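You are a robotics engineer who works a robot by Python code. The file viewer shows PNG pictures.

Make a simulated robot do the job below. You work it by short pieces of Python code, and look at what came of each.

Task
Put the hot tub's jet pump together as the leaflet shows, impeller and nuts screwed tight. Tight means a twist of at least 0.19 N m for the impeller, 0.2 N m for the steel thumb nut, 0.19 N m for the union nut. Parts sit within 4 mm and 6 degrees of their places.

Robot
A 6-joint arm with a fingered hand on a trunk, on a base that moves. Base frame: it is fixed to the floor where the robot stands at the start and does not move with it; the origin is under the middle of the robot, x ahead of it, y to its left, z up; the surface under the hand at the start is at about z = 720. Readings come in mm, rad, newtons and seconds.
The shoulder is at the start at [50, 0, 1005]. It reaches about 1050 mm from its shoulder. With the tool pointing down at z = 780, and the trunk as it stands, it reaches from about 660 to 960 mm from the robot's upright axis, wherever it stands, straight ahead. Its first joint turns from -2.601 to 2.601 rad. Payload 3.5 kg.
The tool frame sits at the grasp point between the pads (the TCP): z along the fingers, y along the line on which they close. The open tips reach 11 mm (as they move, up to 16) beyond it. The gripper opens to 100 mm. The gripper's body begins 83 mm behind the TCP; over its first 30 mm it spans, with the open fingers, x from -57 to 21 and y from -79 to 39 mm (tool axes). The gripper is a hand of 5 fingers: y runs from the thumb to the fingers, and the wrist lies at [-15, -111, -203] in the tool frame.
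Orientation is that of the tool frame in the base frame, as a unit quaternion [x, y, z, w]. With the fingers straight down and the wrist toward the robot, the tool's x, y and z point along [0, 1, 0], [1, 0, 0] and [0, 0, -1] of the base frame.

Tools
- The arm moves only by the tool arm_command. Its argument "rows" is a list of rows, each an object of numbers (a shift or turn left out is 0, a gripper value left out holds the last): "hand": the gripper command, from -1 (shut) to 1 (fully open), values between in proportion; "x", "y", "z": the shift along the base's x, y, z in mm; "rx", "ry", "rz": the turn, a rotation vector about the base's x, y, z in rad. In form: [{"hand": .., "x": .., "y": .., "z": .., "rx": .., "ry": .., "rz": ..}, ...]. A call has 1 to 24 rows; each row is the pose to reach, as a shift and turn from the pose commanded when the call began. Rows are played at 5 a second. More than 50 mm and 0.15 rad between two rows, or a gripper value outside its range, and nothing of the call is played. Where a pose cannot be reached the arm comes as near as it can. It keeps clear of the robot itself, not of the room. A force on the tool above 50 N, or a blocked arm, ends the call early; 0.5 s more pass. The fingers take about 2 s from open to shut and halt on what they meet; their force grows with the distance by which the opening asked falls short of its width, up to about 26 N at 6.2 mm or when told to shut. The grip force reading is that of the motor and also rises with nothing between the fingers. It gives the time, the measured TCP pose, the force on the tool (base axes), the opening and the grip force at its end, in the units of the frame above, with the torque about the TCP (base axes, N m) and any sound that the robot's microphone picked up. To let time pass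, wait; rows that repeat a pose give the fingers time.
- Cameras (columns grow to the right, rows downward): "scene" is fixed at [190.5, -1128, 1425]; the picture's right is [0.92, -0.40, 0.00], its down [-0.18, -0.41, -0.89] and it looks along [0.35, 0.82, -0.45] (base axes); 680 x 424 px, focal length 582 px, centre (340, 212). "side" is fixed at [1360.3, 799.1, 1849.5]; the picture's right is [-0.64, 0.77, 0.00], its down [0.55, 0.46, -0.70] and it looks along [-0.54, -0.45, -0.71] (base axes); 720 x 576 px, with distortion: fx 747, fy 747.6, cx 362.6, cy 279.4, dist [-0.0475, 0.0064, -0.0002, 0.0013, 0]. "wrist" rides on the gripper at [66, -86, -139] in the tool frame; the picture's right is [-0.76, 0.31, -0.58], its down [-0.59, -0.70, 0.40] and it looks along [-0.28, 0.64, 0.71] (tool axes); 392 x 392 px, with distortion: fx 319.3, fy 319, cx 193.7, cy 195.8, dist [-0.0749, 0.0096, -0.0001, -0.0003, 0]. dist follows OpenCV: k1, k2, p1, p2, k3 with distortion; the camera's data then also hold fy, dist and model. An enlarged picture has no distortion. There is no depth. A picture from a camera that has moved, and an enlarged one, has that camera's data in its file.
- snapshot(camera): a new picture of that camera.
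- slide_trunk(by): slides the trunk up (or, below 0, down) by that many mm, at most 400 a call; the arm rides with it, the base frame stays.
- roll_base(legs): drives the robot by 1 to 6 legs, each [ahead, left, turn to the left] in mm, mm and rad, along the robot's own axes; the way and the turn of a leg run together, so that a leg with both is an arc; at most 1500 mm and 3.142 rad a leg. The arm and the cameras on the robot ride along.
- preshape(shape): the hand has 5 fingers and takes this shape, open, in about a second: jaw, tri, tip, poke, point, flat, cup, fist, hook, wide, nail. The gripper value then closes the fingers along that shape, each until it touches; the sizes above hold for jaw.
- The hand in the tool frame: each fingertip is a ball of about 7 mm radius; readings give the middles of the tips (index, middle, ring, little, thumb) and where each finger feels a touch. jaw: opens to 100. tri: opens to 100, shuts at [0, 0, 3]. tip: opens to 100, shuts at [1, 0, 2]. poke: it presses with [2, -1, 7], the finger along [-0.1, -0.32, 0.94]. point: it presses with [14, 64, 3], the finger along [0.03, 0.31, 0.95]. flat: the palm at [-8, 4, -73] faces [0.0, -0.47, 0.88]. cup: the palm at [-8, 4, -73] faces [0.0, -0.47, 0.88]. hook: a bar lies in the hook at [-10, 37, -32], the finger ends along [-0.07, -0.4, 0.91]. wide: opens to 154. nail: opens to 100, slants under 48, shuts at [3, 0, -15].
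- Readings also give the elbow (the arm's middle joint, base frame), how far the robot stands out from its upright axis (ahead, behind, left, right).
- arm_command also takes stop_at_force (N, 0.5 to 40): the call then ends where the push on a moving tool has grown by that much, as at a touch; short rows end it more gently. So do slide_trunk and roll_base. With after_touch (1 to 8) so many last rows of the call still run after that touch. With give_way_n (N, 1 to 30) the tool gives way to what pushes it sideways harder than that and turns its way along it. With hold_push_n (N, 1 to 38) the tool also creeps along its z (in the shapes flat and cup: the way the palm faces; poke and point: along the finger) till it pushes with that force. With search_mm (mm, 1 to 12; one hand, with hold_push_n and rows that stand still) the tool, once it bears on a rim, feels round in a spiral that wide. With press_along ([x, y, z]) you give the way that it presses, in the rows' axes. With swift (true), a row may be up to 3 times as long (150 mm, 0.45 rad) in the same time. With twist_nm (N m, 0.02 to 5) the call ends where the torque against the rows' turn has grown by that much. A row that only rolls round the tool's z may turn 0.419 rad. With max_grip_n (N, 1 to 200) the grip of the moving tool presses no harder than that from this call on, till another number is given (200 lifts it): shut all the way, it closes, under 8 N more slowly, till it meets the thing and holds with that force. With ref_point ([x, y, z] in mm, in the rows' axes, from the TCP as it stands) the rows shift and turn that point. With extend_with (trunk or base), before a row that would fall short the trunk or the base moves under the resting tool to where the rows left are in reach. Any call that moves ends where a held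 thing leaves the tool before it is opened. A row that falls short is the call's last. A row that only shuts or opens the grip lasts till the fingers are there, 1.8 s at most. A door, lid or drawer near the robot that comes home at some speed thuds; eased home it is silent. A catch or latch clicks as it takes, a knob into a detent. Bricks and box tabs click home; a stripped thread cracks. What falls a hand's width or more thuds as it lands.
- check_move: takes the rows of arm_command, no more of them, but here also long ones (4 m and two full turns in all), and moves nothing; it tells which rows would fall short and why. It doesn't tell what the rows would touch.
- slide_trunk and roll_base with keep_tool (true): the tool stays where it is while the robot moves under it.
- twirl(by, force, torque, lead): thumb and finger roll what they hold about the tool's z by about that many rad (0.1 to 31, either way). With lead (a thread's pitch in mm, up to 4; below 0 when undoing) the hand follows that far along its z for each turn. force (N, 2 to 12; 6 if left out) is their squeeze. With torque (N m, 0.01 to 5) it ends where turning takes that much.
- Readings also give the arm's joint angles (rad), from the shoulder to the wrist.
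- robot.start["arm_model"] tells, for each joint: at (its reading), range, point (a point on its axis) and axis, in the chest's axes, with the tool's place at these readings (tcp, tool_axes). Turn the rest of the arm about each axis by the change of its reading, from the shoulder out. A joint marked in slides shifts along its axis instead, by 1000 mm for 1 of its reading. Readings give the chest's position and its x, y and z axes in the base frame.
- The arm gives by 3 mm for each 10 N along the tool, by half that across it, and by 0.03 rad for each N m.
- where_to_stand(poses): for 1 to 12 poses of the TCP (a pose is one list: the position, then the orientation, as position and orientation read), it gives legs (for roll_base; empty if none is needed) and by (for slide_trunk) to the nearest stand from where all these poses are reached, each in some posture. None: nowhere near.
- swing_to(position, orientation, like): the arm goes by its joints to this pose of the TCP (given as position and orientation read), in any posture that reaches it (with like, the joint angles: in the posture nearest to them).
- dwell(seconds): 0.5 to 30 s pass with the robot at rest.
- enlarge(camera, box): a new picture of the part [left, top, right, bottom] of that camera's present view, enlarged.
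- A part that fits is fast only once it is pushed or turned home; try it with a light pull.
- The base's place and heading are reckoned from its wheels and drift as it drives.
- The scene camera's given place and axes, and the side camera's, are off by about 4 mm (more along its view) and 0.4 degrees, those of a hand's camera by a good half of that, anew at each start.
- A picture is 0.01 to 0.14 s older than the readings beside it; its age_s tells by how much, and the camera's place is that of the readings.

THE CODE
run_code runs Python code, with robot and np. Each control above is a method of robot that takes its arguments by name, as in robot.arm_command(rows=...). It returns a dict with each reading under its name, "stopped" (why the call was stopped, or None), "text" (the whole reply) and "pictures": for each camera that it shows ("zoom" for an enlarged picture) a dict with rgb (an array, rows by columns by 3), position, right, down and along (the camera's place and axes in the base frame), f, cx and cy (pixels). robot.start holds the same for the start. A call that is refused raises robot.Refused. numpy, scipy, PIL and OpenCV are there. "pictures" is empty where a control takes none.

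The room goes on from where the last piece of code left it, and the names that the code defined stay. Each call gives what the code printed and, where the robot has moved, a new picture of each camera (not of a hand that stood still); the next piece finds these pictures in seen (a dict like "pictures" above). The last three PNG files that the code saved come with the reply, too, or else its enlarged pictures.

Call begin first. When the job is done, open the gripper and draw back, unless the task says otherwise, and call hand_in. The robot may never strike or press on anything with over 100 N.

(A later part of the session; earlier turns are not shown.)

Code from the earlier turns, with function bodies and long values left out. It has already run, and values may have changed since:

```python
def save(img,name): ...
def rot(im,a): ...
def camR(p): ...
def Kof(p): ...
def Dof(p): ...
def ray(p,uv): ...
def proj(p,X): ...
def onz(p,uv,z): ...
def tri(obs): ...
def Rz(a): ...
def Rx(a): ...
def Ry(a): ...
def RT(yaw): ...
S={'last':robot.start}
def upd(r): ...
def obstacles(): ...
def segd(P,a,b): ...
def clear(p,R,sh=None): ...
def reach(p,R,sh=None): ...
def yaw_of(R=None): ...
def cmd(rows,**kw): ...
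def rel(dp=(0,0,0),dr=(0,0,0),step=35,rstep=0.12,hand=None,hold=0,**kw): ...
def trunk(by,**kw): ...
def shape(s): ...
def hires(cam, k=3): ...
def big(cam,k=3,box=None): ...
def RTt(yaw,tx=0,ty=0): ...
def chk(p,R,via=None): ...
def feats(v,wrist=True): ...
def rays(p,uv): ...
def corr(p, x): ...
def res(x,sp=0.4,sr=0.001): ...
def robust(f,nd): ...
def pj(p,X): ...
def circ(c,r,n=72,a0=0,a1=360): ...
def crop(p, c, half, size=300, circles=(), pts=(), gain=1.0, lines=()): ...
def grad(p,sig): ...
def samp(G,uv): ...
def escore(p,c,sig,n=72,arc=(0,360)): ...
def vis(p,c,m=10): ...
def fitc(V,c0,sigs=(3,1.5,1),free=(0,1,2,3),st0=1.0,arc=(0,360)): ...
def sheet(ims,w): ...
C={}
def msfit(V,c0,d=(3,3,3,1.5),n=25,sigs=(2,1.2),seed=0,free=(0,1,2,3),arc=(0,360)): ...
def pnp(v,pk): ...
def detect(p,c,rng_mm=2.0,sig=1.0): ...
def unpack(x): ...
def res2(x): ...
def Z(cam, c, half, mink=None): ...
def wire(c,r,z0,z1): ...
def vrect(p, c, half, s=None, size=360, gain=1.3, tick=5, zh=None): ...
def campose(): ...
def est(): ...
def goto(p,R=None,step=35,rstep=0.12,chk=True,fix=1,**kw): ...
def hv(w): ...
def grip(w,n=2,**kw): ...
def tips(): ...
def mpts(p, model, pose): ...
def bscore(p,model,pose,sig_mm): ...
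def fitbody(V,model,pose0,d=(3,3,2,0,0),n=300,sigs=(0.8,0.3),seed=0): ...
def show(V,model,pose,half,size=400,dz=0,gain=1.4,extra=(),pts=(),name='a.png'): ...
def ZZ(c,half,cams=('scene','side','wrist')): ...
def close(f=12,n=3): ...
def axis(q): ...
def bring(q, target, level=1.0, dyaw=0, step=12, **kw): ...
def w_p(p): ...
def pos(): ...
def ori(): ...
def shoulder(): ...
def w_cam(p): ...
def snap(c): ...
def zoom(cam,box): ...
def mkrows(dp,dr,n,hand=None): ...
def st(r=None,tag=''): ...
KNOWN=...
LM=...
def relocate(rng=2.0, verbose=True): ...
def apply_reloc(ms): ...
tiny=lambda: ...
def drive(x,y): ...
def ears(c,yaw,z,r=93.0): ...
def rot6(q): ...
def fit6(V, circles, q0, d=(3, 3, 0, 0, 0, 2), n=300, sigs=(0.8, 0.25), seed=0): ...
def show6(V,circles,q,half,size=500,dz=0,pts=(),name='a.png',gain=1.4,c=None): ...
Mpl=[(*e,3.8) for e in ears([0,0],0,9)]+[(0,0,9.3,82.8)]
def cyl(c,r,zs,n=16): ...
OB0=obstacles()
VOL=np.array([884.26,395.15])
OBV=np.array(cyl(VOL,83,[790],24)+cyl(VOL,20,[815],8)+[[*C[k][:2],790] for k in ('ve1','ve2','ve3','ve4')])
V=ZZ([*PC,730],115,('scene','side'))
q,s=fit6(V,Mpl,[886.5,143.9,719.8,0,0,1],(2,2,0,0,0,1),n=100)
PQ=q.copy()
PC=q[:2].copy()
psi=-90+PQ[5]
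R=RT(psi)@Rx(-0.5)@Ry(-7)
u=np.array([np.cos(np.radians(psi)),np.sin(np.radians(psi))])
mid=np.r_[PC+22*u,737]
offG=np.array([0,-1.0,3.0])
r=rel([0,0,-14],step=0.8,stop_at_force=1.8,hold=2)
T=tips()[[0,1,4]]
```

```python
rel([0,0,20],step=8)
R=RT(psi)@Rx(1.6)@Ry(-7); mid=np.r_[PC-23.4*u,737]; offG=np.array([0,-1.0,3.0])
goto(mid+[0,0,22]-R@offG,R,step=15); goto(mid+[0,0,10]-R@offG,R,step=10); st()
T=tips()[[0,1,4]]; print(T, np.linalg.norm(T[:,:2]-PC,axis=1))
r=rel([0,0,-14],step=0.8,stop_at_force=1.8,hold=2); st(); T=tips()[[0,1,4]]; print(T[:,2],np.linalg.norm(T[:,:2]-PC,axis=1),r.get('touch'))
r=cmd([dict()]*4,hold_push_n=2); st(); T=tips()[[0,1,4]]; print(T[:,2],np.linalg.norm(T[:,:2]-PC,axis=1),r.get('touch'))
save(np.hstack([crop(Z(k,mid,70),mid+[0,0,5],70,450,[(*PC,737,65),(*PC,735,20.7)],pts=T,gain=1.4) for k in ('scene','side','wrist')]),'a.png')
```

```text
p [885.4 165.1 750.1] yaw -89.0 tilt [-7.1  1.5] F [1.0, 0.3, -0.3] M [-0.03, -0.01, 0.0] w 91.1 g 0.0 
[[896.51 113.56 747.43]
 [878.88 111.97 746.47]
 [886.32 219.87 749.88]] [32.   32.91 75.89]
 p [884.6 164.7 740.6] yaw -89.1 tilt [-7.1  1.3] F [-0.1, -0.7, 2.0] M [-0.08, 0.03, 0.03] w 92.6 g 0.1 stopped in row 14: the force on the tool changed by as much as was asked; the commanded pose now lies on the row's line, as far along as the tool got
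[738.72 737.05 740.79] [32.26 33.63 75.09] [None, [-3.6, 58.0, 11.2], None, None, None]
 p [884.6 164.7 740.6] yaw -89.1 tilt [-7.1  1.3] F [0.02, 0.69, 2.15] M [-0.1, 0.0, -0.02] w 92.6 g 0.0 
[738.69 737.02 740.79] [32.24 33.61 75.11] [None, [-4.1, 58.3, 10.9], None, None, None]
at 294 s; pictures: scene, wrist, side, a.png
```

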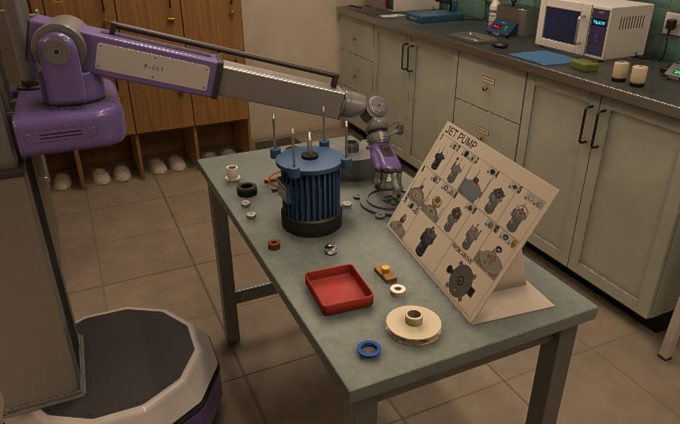

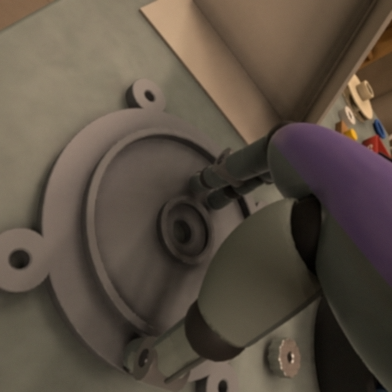

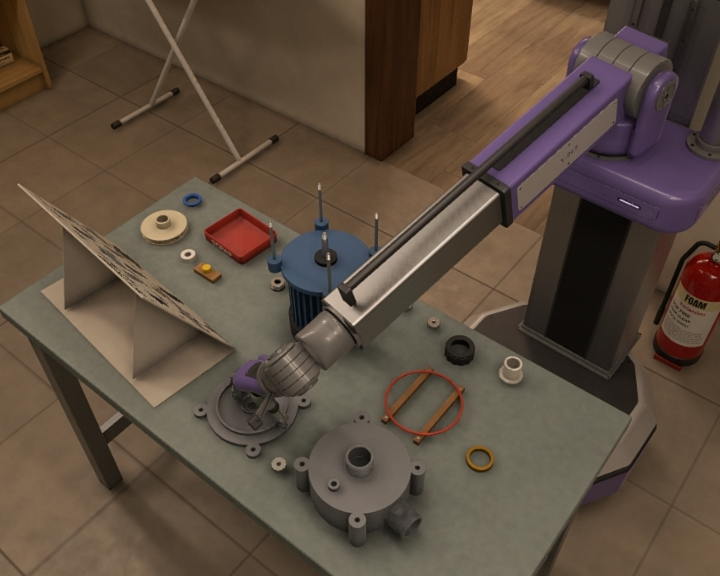

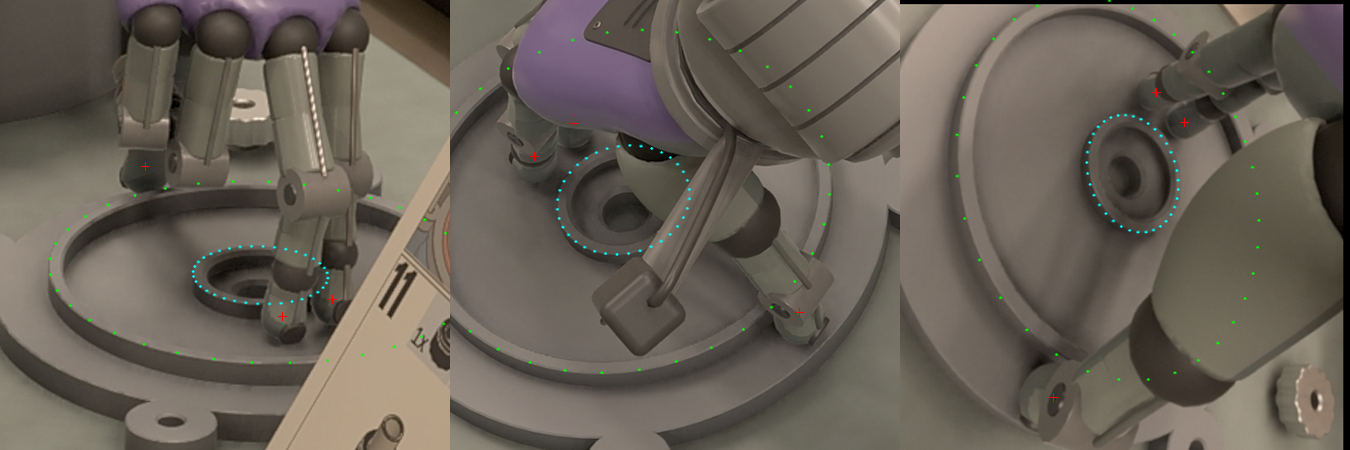

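```python
p,R=est(); rel([0,1.0,0.3]); dr=R@np.array([np.radians(-1.3),np.radians(-1.0),0]); rel([0,0,0],dr)
r=grip(88,2); r=cmd([dict()]*5,hold_push_n=3); st(); T=tips()[[0,1,4]]; print(T[:,2],np.linalg.norm(T[:,:2]-PC,axis=1),r.get('touch'))
r=cmd([dict(hand=-1)]*8,max_grip_n=9,hold_push_n=3); st(); T=tips()[[0,1,4]]; print(T[:,2],np.linalg.norm(T[:,:2]-PC,axis=1),r['fingertips'],r.get('touch'))
save(np.hstack([crop(Z(k,mid,70),mid+[0,0,5],70,450,pts=T,gain=1.4) for k in ('scene','side','wrist')]),'a.png')
for i in range(5):
    r=rel([0,0,1.2],hold=2); st(); print(r.get('touch'))
    if r['stopped']: break
```

```text
p [885.6 166.3 740.9] yaw -89.1 tilt [-7.7  0.3] F [0.43, 0.42, 2.52] M [0.15, -0.02, -0.06] w 81.6 g 0.1 
[737.71 737.35 737.73] [27.85 30.35 74.02] [None, None, None, None, [3.8, -57.4, 10.7]]
 p [886.1 165.  741. ] yaw -89.1 tilt [-7.8  0. ] F [-0.06, -1.33, 3.52] M [-0.04, 0.0, 0.01] w 76.5 g 9.1 
[736.71 737.95 737.56] [22.91 24.67 71.52] [[8.4, 42.8, 3.1], [-9.7, 43.8, 4.3], [-23.4, -19.5, -51.6], [-31.7, -18.2, -60.4], [-0.8, -50.2, 3.7]] [[8.5, 39.1, 5.3], [-8.2, 39.4, 7.1], None, None, [0.1, -45.0, 4.3]]
 p [885.9 165.2 741.2] yaw -89.1 tilt [-7.7  0. ] F [0.07, -1.26, 2.99] M [-0.11, -0.04, 0.0] w 76.4 g 9.5 
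[[8.0, 40.1, 5.3], [-7.9, 39.1, 6.8], None, None, [-0.4, -44.7, 4.2]]
 p [886.9 166.7 742.1] yaw -88.9 tilt [-7.8 -0.1] F [-1.83, -0.55, 2.31] M [-0.1, 0.0, 0.04] w 76.4 g 4.6 
[[8.4, 39.7, 5.7], [-7.8, 40.1, 7.5], None, None, [-0.4, -45.0, 4.7]]
 p [886.8 166.5 742.5] yaw -88.9 tilt [-7.8  0. ] F [-0.52, 1.11, 1.09] M [-0.09, 0.02, 0.04] w 75.6 g 4.9 
[[7.7, 40.3, 6.4], [-7.6, 40.3, 8.3], None, None, [0.9, -44.5, 5.1]]
 p [886.  166.7 747.7] yaw -88.9 tilt [-7.7  0.1] F [-0.11, 0.71, 5.13] M [0.09, -0.01, -0.02] w 64.0 g 4.9 
[[9.9, 38.9, 10.6], None, None, None, [-0.4, -41.9, 9.3]]
 p [885.8 168.6 747.7] yaw -88.9 tilt [-7.7  0.1] F [-0.08, 0.81, 4.18] M [0.2, 0.02, 0.04] w 55.7 g 8.9 
[None, None, None, None, [0.3, -39.4, 10.4]]
at 304 s; pictures: scene, wrist, side, a.png
```

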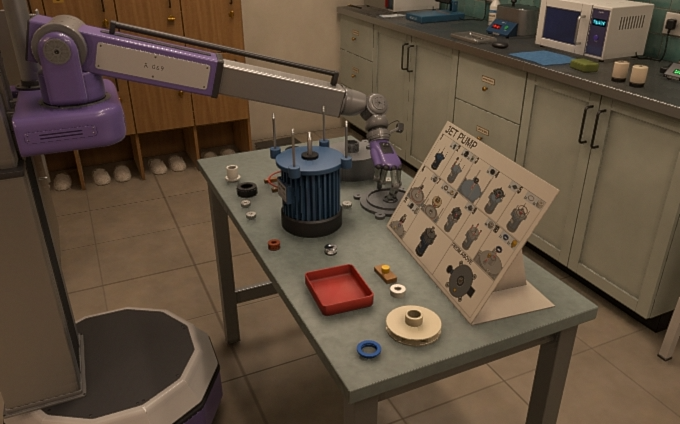

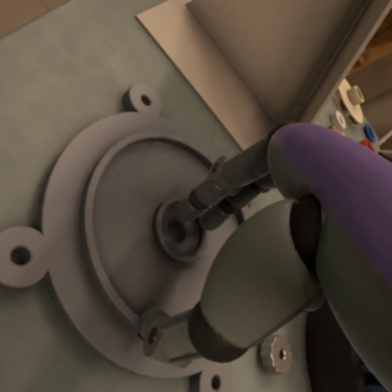

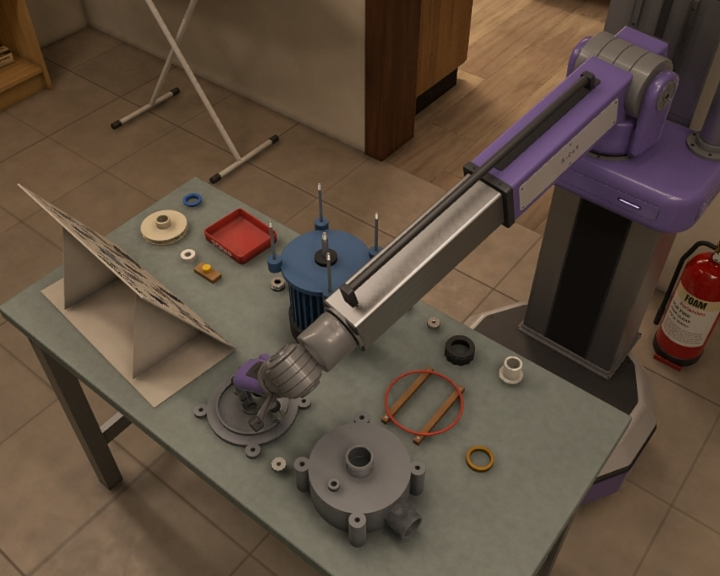

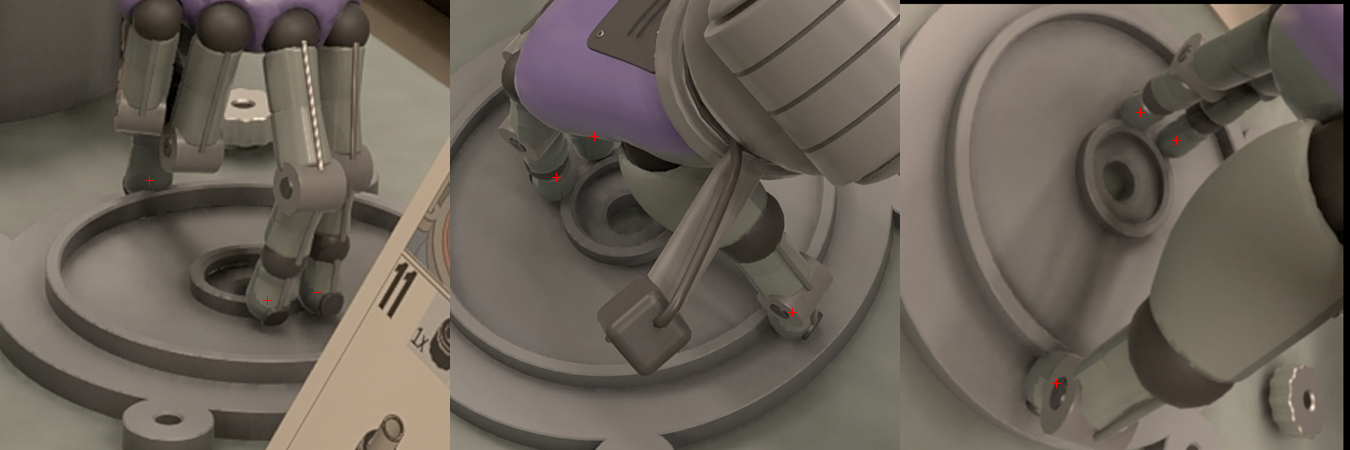

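```python
rel([0,0,25],step=6); st(); r=grip(45); r=grip(28); print(r['fingertips'])
goto([890,190,830],-95); trunk(-60)
V=ZZ([*PC,730],115,('scene','side')); q,s=fit6(V,Mpl,PQ,(5,5,0,0,0,2),n=800); print(q,s); PQ=q.copy(); PC=q[:2].copy()
psi=-99; R=RT(psi)@Rx(-13.5); u=np.array([np.cos(np.radians(psi)),np.sin(np.radians(psi))])
th=np.array([0,-21.3,3.1]); tgt=np.r_[PC-91.3*u,729.5]
goto(tgt+[0,0,45]-R@th,R,step=20); goto(tgt+[0,0,14]-R@th,R,step=10); st()
T=tips()[[0,1,4]]; print(T[:,2], np.linalg.norm(T[:,:2]-PC,axis=1))
r=rel([0,0,-18],step=1,stop_at_force=1.8,hold=2); r=cmd([dict()]*5,hold_push_n=3,press_along=[0,0,-1]); st(); T=tips()[[0,1,4]]; print(T[:,2],np.linalg.norm(T[:,:2]-PC,axis=1),r.get('touch'))
mid=np.r_[PC-75*u,735]
save(np.hstack([crop(Z(k,mid,40),mid,40,450,pts=T,gain=1.5) for k in ('scene','side','wrist')]),'a.png')
```

```text
p [885.9 168.4 748.1] yaw -89.0 tilt [-7.8  0.4] F [0.2, 0.8, 2.0] M [0.04, 0.0, -0.02] w 49.8 g 9.2 stopped in row 2: the held thing left the tool; the commanded pose is now the measured one
[[8.4, 22.2, 3.7], [-9.3, 14.6, 2.2], [-23.2, -18.2, -48.1], [-32.0, -17.4, -56.6], [0.4, -21.9, 2.6]]
!! stopped stopped in row 3: the held thing left the tool; the commanded pose is now the measured one
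[886.13 141.19 719.8    0.     0.     1.15] 0.4635826546872438
 p [897.9 212.  751.5] yaw -99.2 tilt [ -2.  -13.1] F [-0.6, -0.6, 0.6] M [0.0, -0.01, 0.01] w 28.0 g 0.0 stops so far: 1, the hardest at 55 N
[751.99 751.37 743.47] [51.13 51.91 92.19]
 p [898.5 210.7 744.2] yaw -99.3 tilt [ -2.2 -13.3] F [-0.28, 0.11, 2.48] M [-0.06, 0.07, 0.0] w 29.1 g 0.0 stops so far: 1, the hardest at 55 N
[744.5  746.24 735.84] [50.64 50.39 91.53] [None, [-10.9, 23.0, 11.2], None, None, None]
at 319 s; hardest force stop 55 N; pictures: scene, wrist, side, a.png
```

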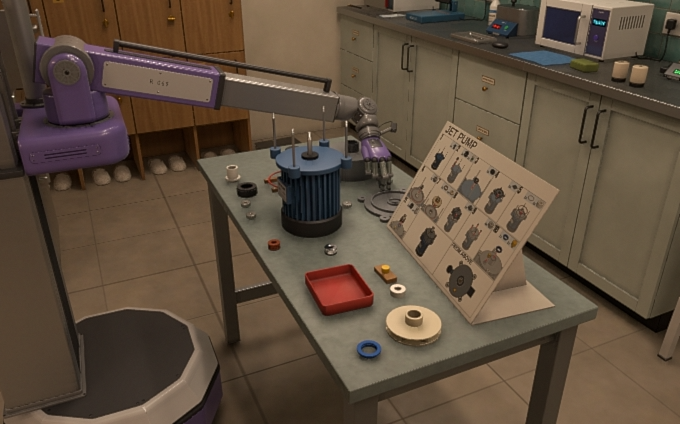

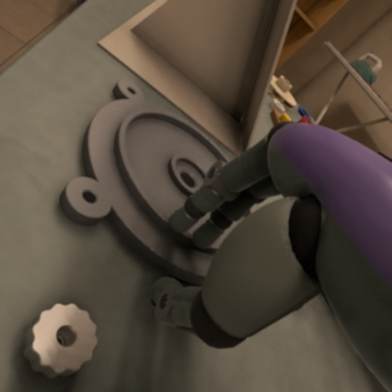

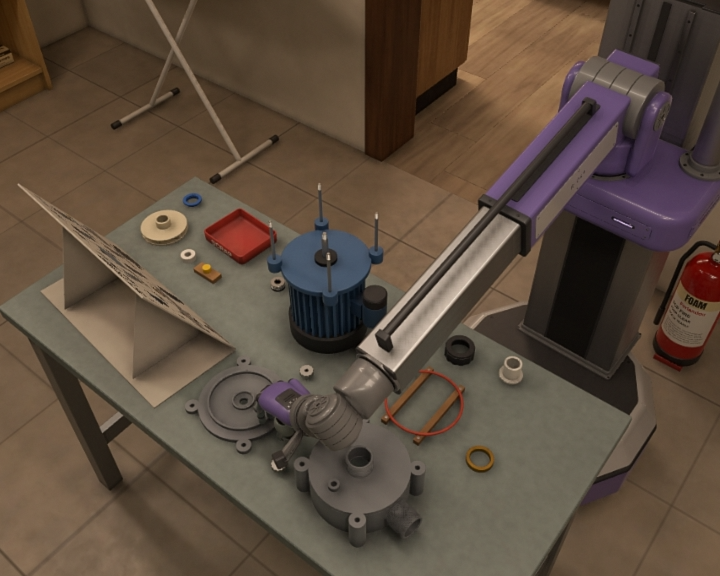

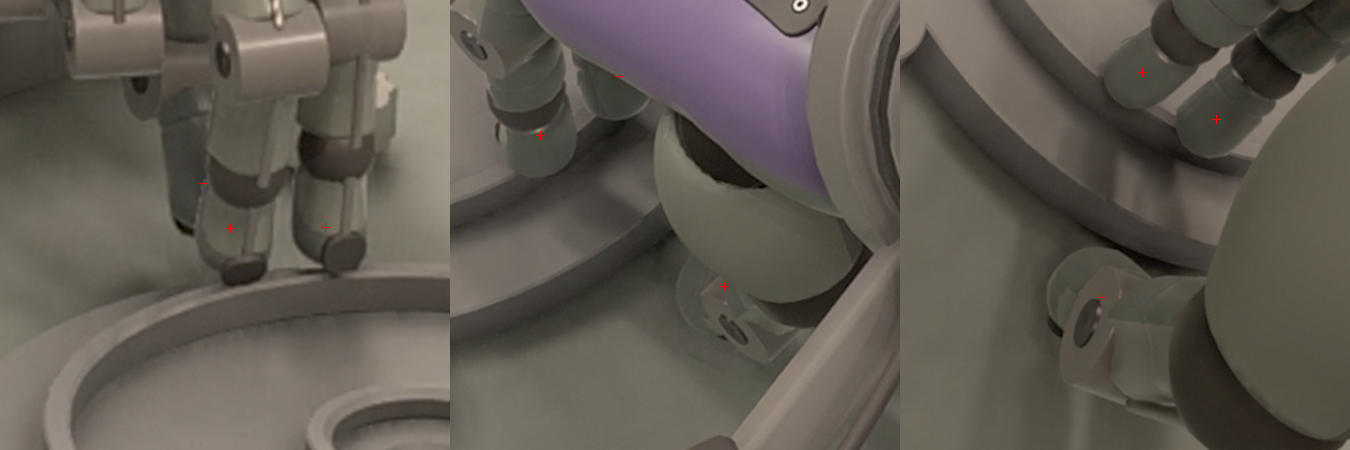

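```python
class Halt(Exception): pass
def cmd(rows,ok=False,**kw):
    r=upd(robot.arm_command(rows=rows,**kw))
    if r['stopped'] and not ok:
        exp=('stop_at_force' in kw and 'as much as was asked' in r['stopped']) or 'twist_nm' in kw or 'search_mm' in kw
        if not exp: st(); raise Halt(r['stopped'])
    if 'short' in r['text'] and not ok and not r['stopped']: st(); raise Halt('fell short')
    return r
_goto=goto
def goto(p,R=None,**kw):
    r=_goto(p,R,**kw)
    if r['stopped']: raise Halt(r['stopped'])
    return r
def trunk(by,**kw):
    if by<0 and not kw.get('keep_tool'): assert est()[0][2]+by>1030,'too low for a plain trunk move'
    r=upd(robot.slide_trunk(by=float(by),**kw))
    if r['stopped']: st(); raise Halt(r['stopped'])
    return r
KNOWN.add('stops so far')
rel([0,0,40],step=10); goto([880,230,860],-85); st(); print(S['last']['chest position'],S['last']['robot x, y, heading'])
V=ZZ([885,125,730],125); q,s=fit6(V[:2],Mpl,[890,125,719.8,0,0,0],(14,14,0,0,0,8),n=5000,sigs=(1.2,0.3)); print(q,s); show6(V,Mpl,q,125,450);
```

```text
p [879.7 230.4 859.9] yaw -84.8 tilt [-0.3 -0.1] F [-0.1, 0.6, 0.2] M [0.0, -0.04, -0.02] w 28.8 g 0.0 
[98.8, 392.7, 1116.7] [98.7, 392.6, -0.013]
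[890.48 124.89 719.8    0.     0.     0.89] 1.0504053706337135
at 322 s; pictures: scene, wrist, side, a.png
```

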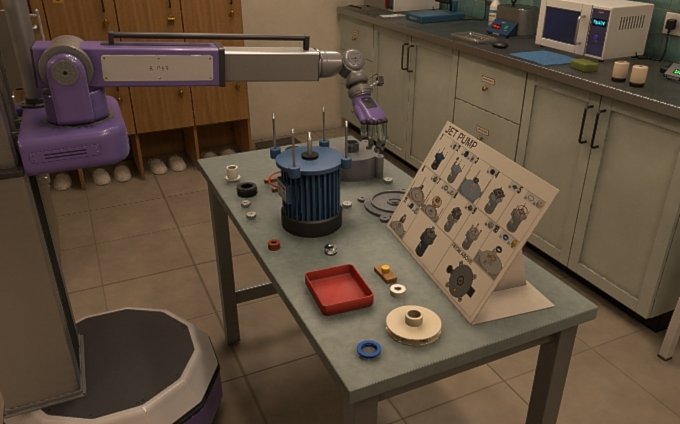

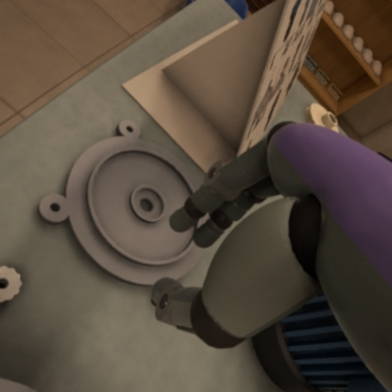

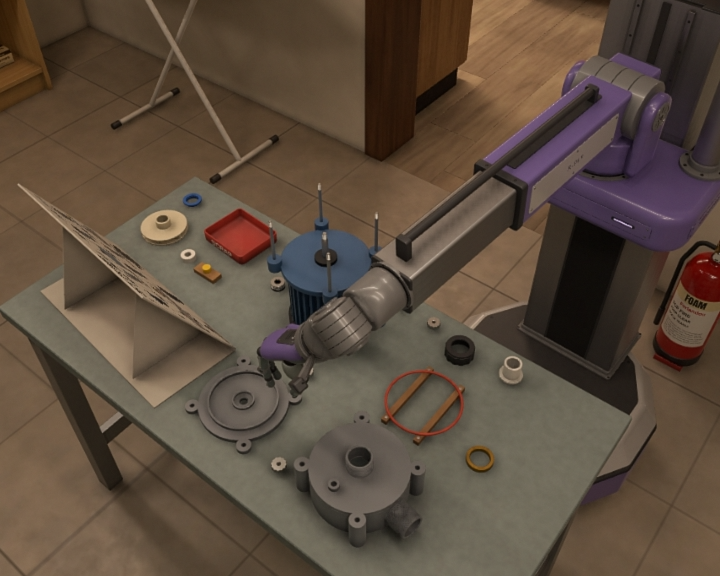

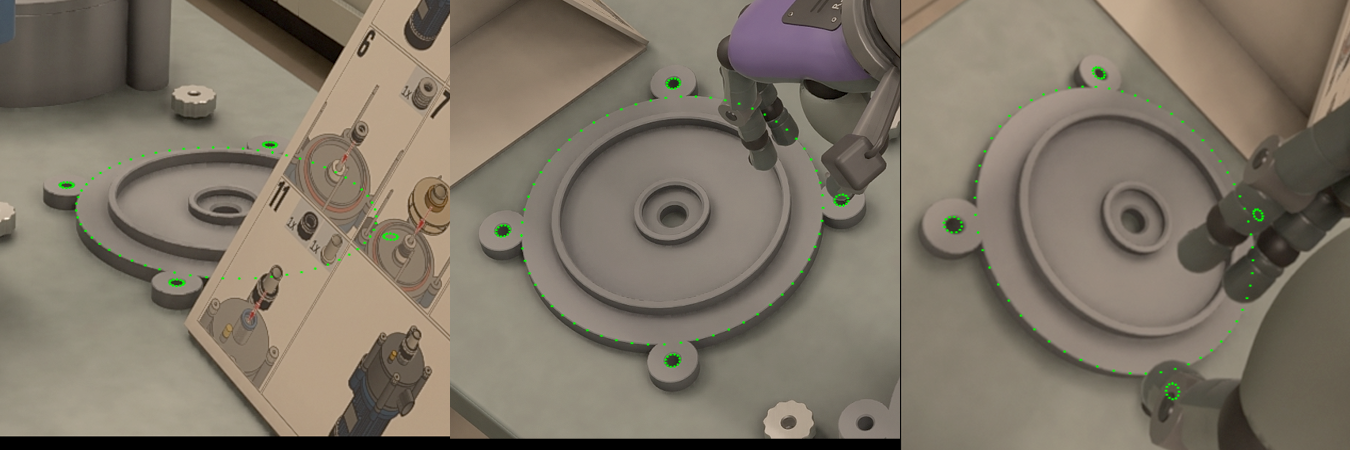

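```python
PQ=q.copy(); PC=q[:2].copy()
for k in ('pe1','pe2','pe3','pe4'): LM.pop(k,None)
psi=-99; R=RT(psi)@Rx(-13.5); u=np.array([np.cos(np.radians(psi)),np.sin(np.radians(psi))])
th=np.array([0,-21.3,3.1]); tgt=np.r_[PC-91.0*u,729.5]
goto(tgt+[0,0,45]-R@th,R,step=20); goto(tgt+[0,0,14]-R@th,R,step=10); st()
T=tips()[[0,1,4]]; print(T[:,2], np.linalg.norm(T[:,:2]-PC,axis=1))
r=rel([0,0,-18],step=1,stop_at_force=1.8,hold=2); r=cmd([dict()]*5,hold_push_n=3,press_along=[0,0,-1]); st(); T=tips()[[0,1,4]]; print(T[:,2],np.linalg.norm(T[:,:2]-PC,axis=1),r.get('touch'))
mid=np.r_[PC-75*u,735]
save(np.hstack([crop(Z(k,mid,40),mid,40,450,pts=T,gain=1.5) for k in ('scene','side','wrist')]),'a.png')
```

```text
p [902.3 196.4 752.1] yaw -99.2 tilt [ -2.1 -13.2] F [-0.3, -0.2, 0.1] M [0.0, 0.0, 0.02] w 28.8 g 0.1 
[752.48 754.02 743.89] [52.51 51.05 93.46]
 p [901.8 196.2 737.1] yaw -99.2 tilt [ -2.  -13.1] F [0.44, 0.47, 2.81] M [0.08, -0.05, 0.03] w 30.0 g 0.0 
[737.23 738.76 728.46] [51.82 50.57 92.93] [None, None, None, None, [3.8, -24.0, 12.0]]
at 330 s; pictures: scene, wrist, side, a.png
```

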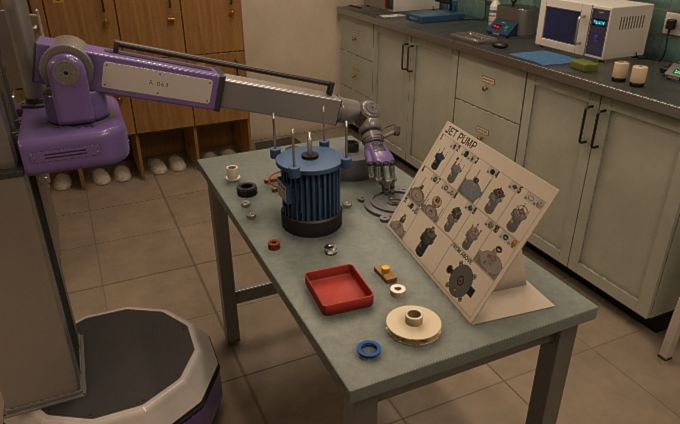

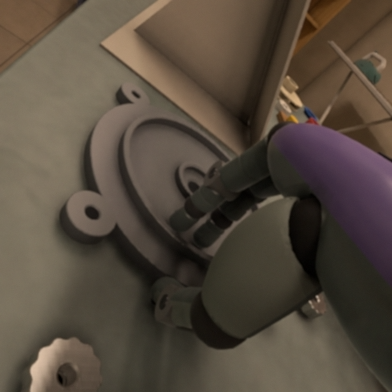

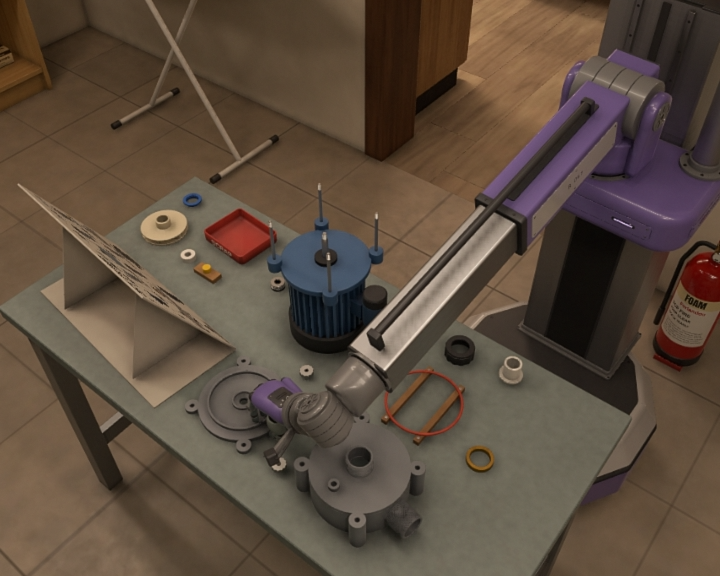

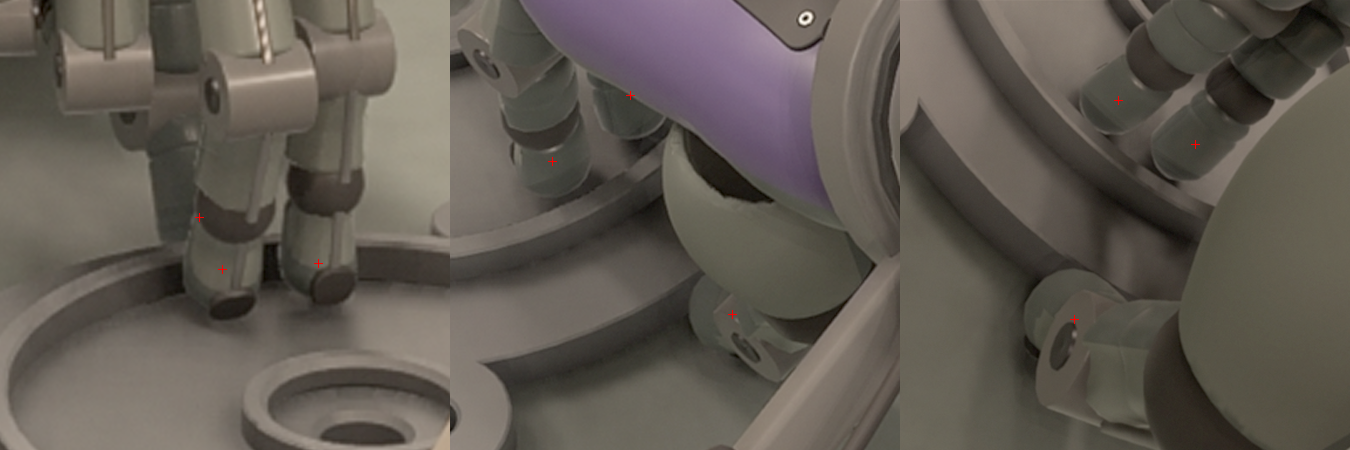

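```python
rows=mkrows(np.r_[2.5*u,0],[0,0,0],3); r=cmd(rows+[rows[-1]]*2,hold_push_n=2.5,press_along=[0,0,-1]); st(); T=tips()[[0,1,4]]; print(T[:,2],np.linalg.norm(T[:,:2]-PC,axis=1),r.get('touch'))
r=cmd([dict(hand=-1)]*6,max_grip_n=14,hold_push_n=3,press_along=[0,0,-1]); st(); T=tips()[[0,1,4]]; print(T[:,2],np.linalg.norm(T[:,:2]-PC,axis=1),[r['fingertips'][i] for i in (0,1,4)],r.get('touch'))
save(np.hstack([crop(Z(k,mid,40),mid,40,450,pts=T,gain=1.5) for k in ('scene','side','wrist')]),'a.png')
```

```text
p [900.7 192.6 737. ] yaw -99.2 tilt [ -2.  -13.1] F [0.45, 0.6, 2.47] M [-0.01, 0.0, 0.02] w 31.5 g 0.1 
[737.6  739.11 729.62] [48.03 46.87 89.91] [None, None, None, None, [4.0, -24.8, 12.1]]
 p [901.  192.  741.4] yaw -99.2 tilt [ -2. -13.] F [-0.67, -1.93, 5.13] M [0.11, -0.02, -0.03] w 11.2 g 13.8 
[740.27 738.33 735.67] [59.17 57.88 83.75] [[7.8, 9.7, 3.1], [-9.3, 10.7, 5.3], [-0.8, -15.8, 1.8]] [[8.8, 6.0, 4.8], [-9.2, 6.2, 6.0], None, None, [-3.6, -16.5, 9.2]]
at 334 s; pictures: scene, wrist, side, a.png
```

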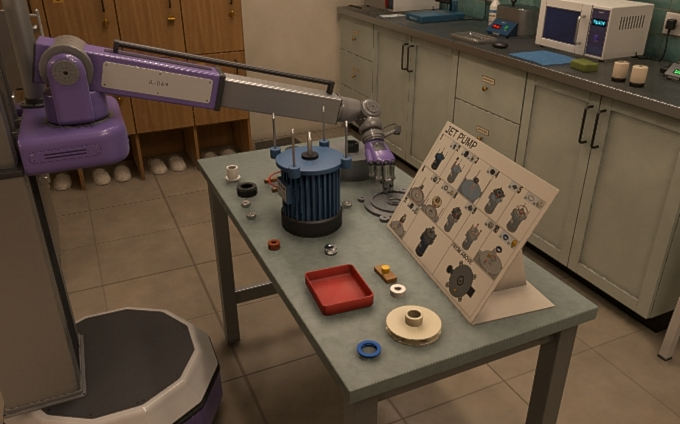

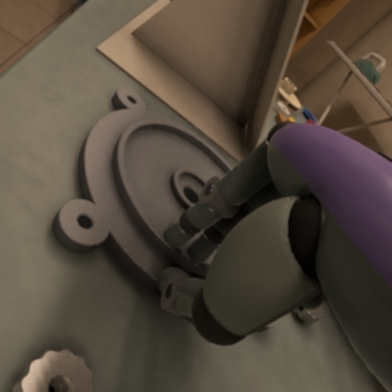

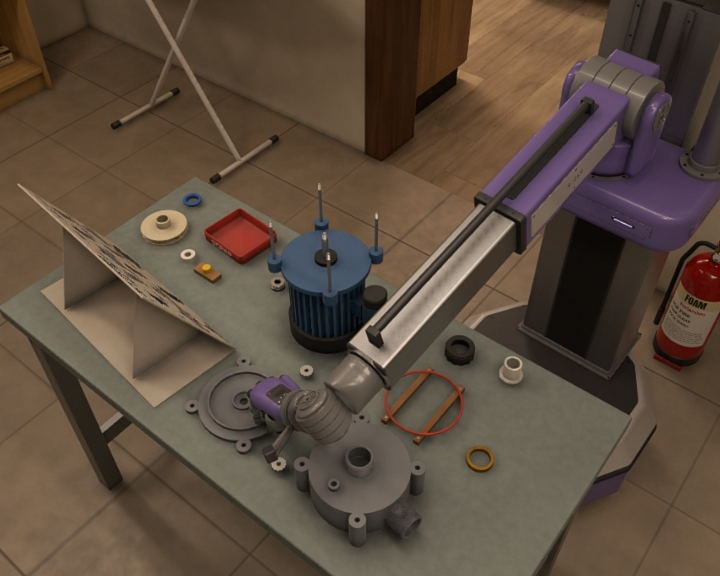

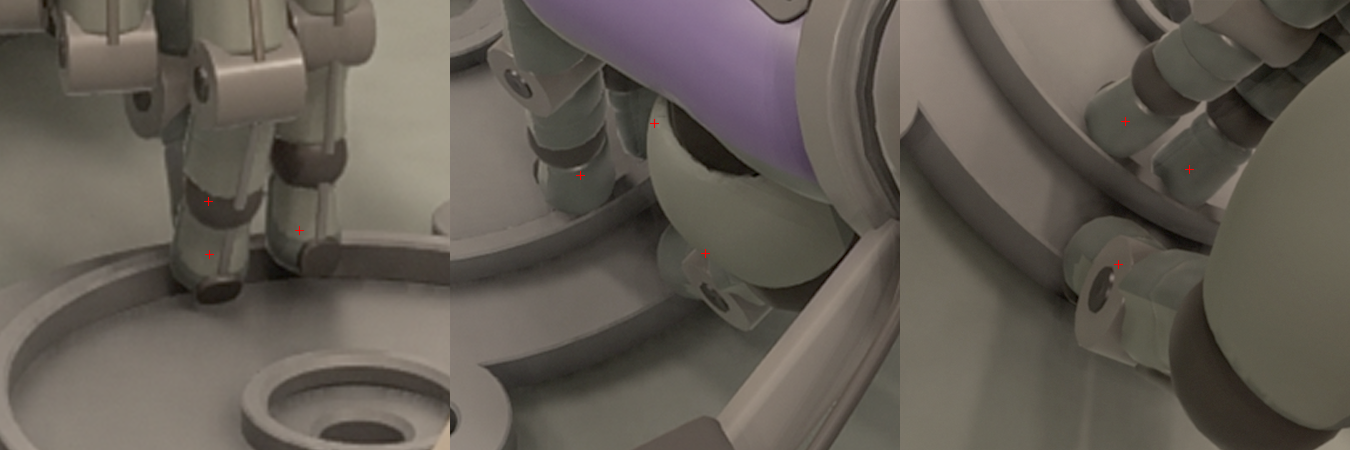

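```python
r=grip(32,2,ok=True); st(); rel([0,0,40],step=10); goto([885,215,830],-92); shape('tip'); r=grip(90,max_grip_n=200); r=grip(80); print(r['fingertips'])
V=ZZ([*PC,730],115,('scene','side')); q,s=fit6(V,Mpl,PQ,(5,5,0,0,0,2),n=800); print(q,s); assert s>0.85; PQ=q.copy(); PC=q[:2].copy()
trunk(70)
ft=np.mean([upd(robot.dwell(seconds=0.5))['fingertips'] for i in range(1)],0); ix=ft[0]; th=ft[4]
psi=-98; R=RT(psi); u=np.array([np.cos(np.radians(psi)),np.sin(np.radians(psi))])
goto(np.r_[PC,775]-R@ix,R,step=20); goto(np.r_[PC,746]-R@ix,R,step=10); st()
T=tips()[[0,4]]; print(T, np.linalg.norm(T[:,:2]-PC,axis=1))
c=np.r_[PC,738]; V=ZZ(c,25)
save(np.hstack([crop(v,c,25,450,[(*PC,728.3,7.5)],pts=T,gain=1.6) for v in V]),'a.png')
```

```text
p [901.5 191.5 741.9] yaw -99.2 tilt [ -2.2 -13.2] F [-0.04, -0.23, 0.71] M [-0.01, -0.03, -0.02] w 33.6 g 0.0 
[[0.1, 45.7, 2.1], [-9.1, -12.4, -31.9], [-24.0, -17.7, -40.3], [-33.5, -15.9, -48.3], [-0.7, -47.1, 3.0]]
[890.74 125.35 719.8    0.     0.     0.81] 1.0088140966228405
 p [897.5 170.7 748.5] yaw -98.3 tilt [-0.1  0.1] F [-0.2, 0.4, -1.0] M [-0.02, 0.03, 0.02] w 78.9 g 0.2 
[[891.87 125.05 746.57]
 [904.4  217.01 745.79]] [ 1.17 92.67]
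at 350 s; pictures: scene, wrist, side, a.png
```

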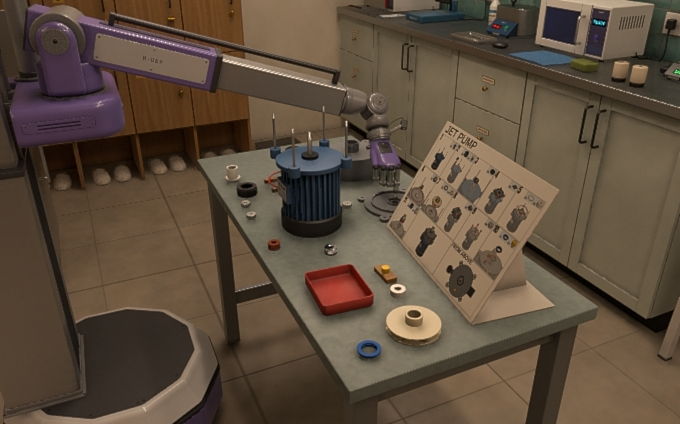

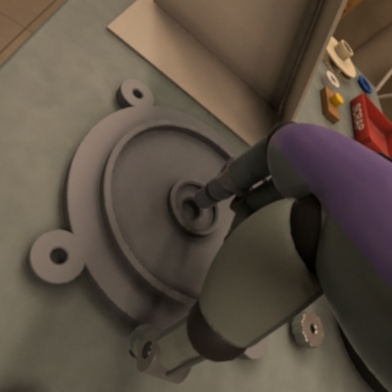

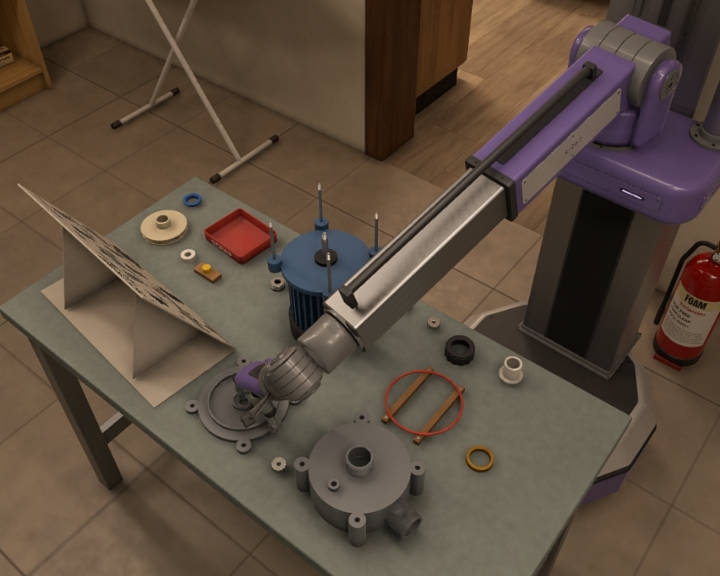

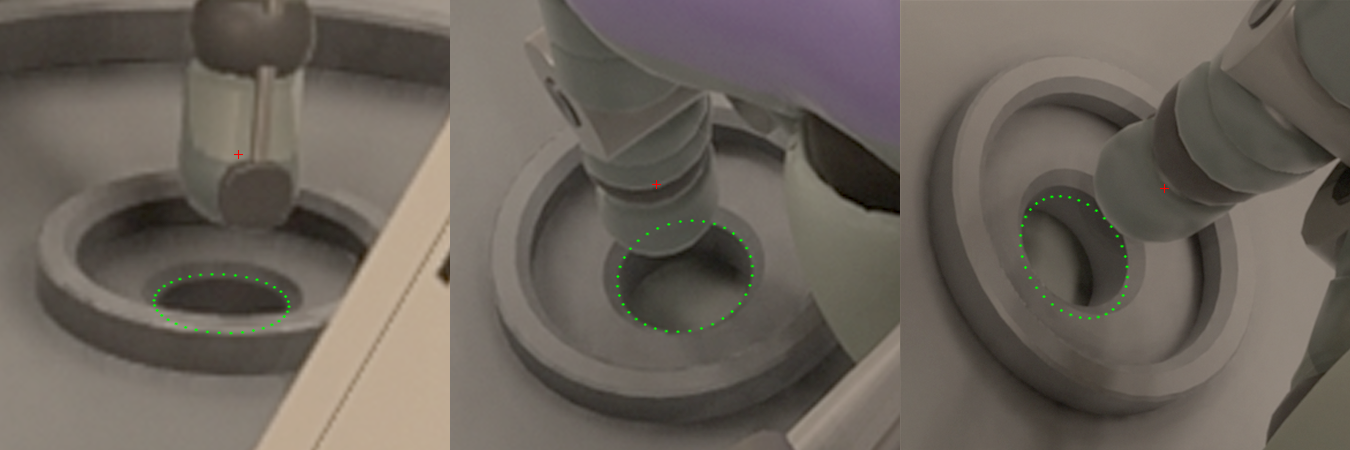

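```python
rel([-1.2,0.9,-6],step=3); r=rel([0,0,-14],step=0.8,stop_at_force=2.5,hold=2); st(); T=tips()[[0,4]]; print(T, np.linalg.norm(T[:,:2]-PC,axis=1),r.get('touch'))
V=ZZ(c,25); save(np.hstack([crop(v,c,25,450,[(*PC,728.3,7.5)],pts=T,gain=1.6) for v in V]),'a.png')
```

```text
p [897.2 171.7 731.9] yaw -98.3 tilt [-0.1  0.2] F [-0.1, 0.3, 1.5] M [0.05, 0.0, 0.02] w 79.7 g 0.1 stopped in row 16: the force on the tool changed by as much as was asked; the commanded pose now lies on the row's line, as far along as the tool got
[[890.33 126.08 728.86]
 [903.7  218.92 727.79]] [ 0.84 94.47] [None, None, None, None, [4.7, -51.8, 12.4]]
at 354 s; pictures: scene, wrist, side, a.png
```

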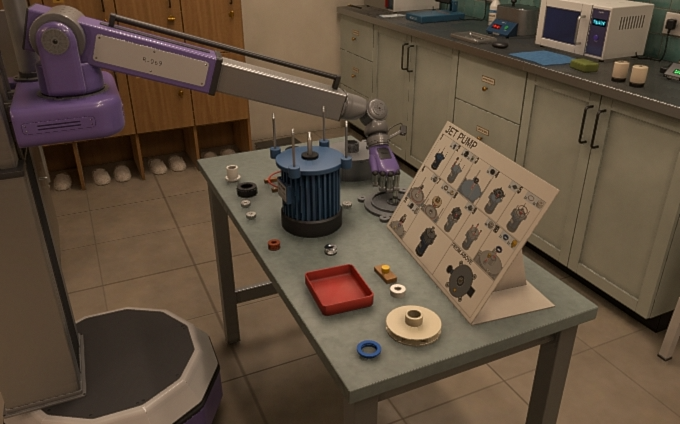

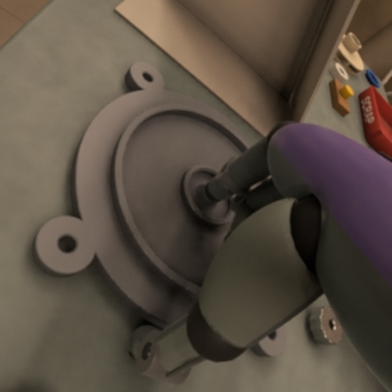

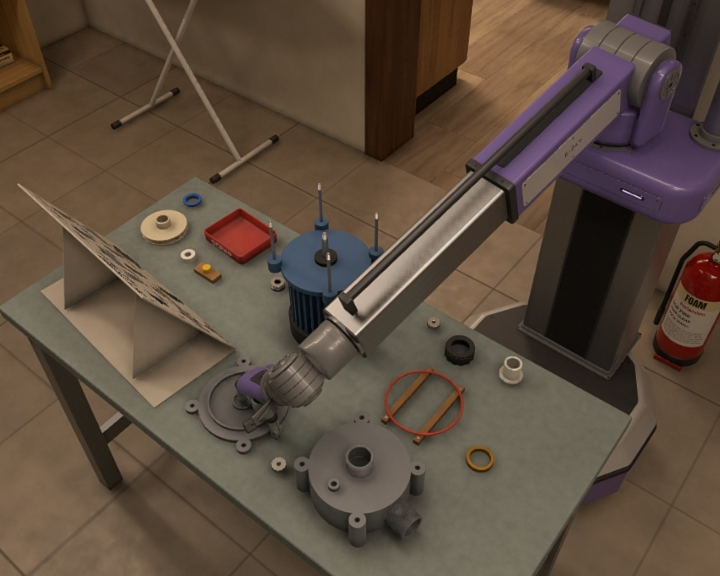

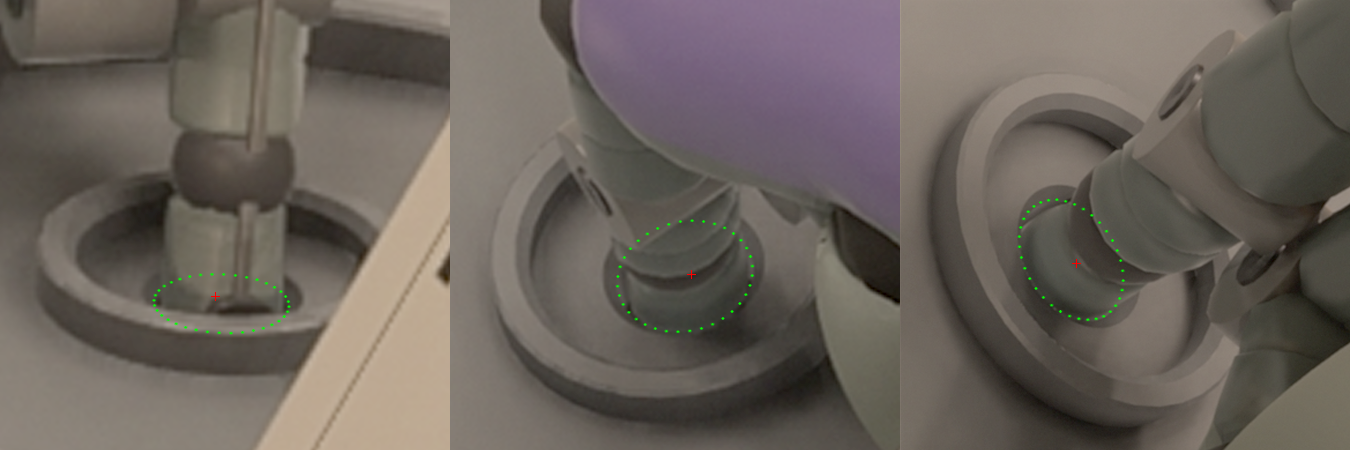

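```python
p,R=est(); rel([0,0,-0.6],R@np.array([np.radians(0.8),0,0]),hold=2); st(); print(S['last'].get('touch'))
r=close(14,6); st(); T=tips()[[0,4]]; print(T[:,2])
r=rel([0,0,8],step=1,hold=5); st(); print(r['fingertips'][0],r['fingertips'][4],r.get('touch'))
V=ZZ([*PC,735],115); q,s=fit6(V[:2],Mpl,PQ+[0,1,6,0,0,0],(4,4,4,3,3,2),n=2500); print(q,s)
r=upd(robot.dwell(seconds=15)); st(); print(r['fingertips'][0],r['fingertips'][4],r.get('touch'))
V=ZZ([*PC,735],115); q,s=fit6(V[:2],Mpl,q,(1,1,2,2,2,1),n=500); print(q,s); show6(V,Mpl,q,115,450);
```

```text
p [897.1 171.3 731.9] yaw -98.3 tilt [-0.1  0.7] F [-0.05, 0.29, 0.14] M [0.0, 0.0, 0.01] w 79.7 g 0.0 
[[-0.3, 50.8, 4.9], None, None, None, None]
closed: w 69.2 g 14.3 tips [[-0.2, 40.6, 4.0], [-8.5, -16.5, -47.2], [-0.3, -42.3, 3.1]] touch [[0.5, 36.3, 2.7], None, None, None, [0.2, -38.1, 3.1]] 
 p [895.9 169.5 732.6] yaw -98.2 tilt [-0.1  0.5] F [-0.17, -1.08, 0.96] M [-0.05, 0.0, 0.02] w 69.2 g 14.3 
[728.22 729.8 ]
 p [897.4 171.2 741.2] yaw -98.3 tilt [-0.1  0.1] F [-0.61, 0.79, 0.61] M [-0.3, 0.06, -0.1] w 64.5 g 13.6 
[0.7, 37.7, 4.5] [-0.3, -42.3, 3.1] [[1.0, 35.2, 6.7], None, None, None, [0.4, -37.9, 3.4]]
[891.75 128.37 723.23  -0.06  -2.37   0.79] 0.990061171655155
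 p [896.8 171.1 742.2] yaw -98.3 tilt [-0.1  0.4] F [-0.14, 0.7, 0.48] M [-0.08, 0.03, -0.02] w 40.4 g 5.0 
[-0.7, 27.0, 3.5] [0.2, -28.9, 2.9] [[0.1, 24.3, 6.2], None, None, None, [1.2, -24.1, 5.1]]
[892.49 129.82 719.71   0.03   0.06   1.45] 0.9841141737947792
at 375 s; pictures: scene, wrist, side, a.png
```

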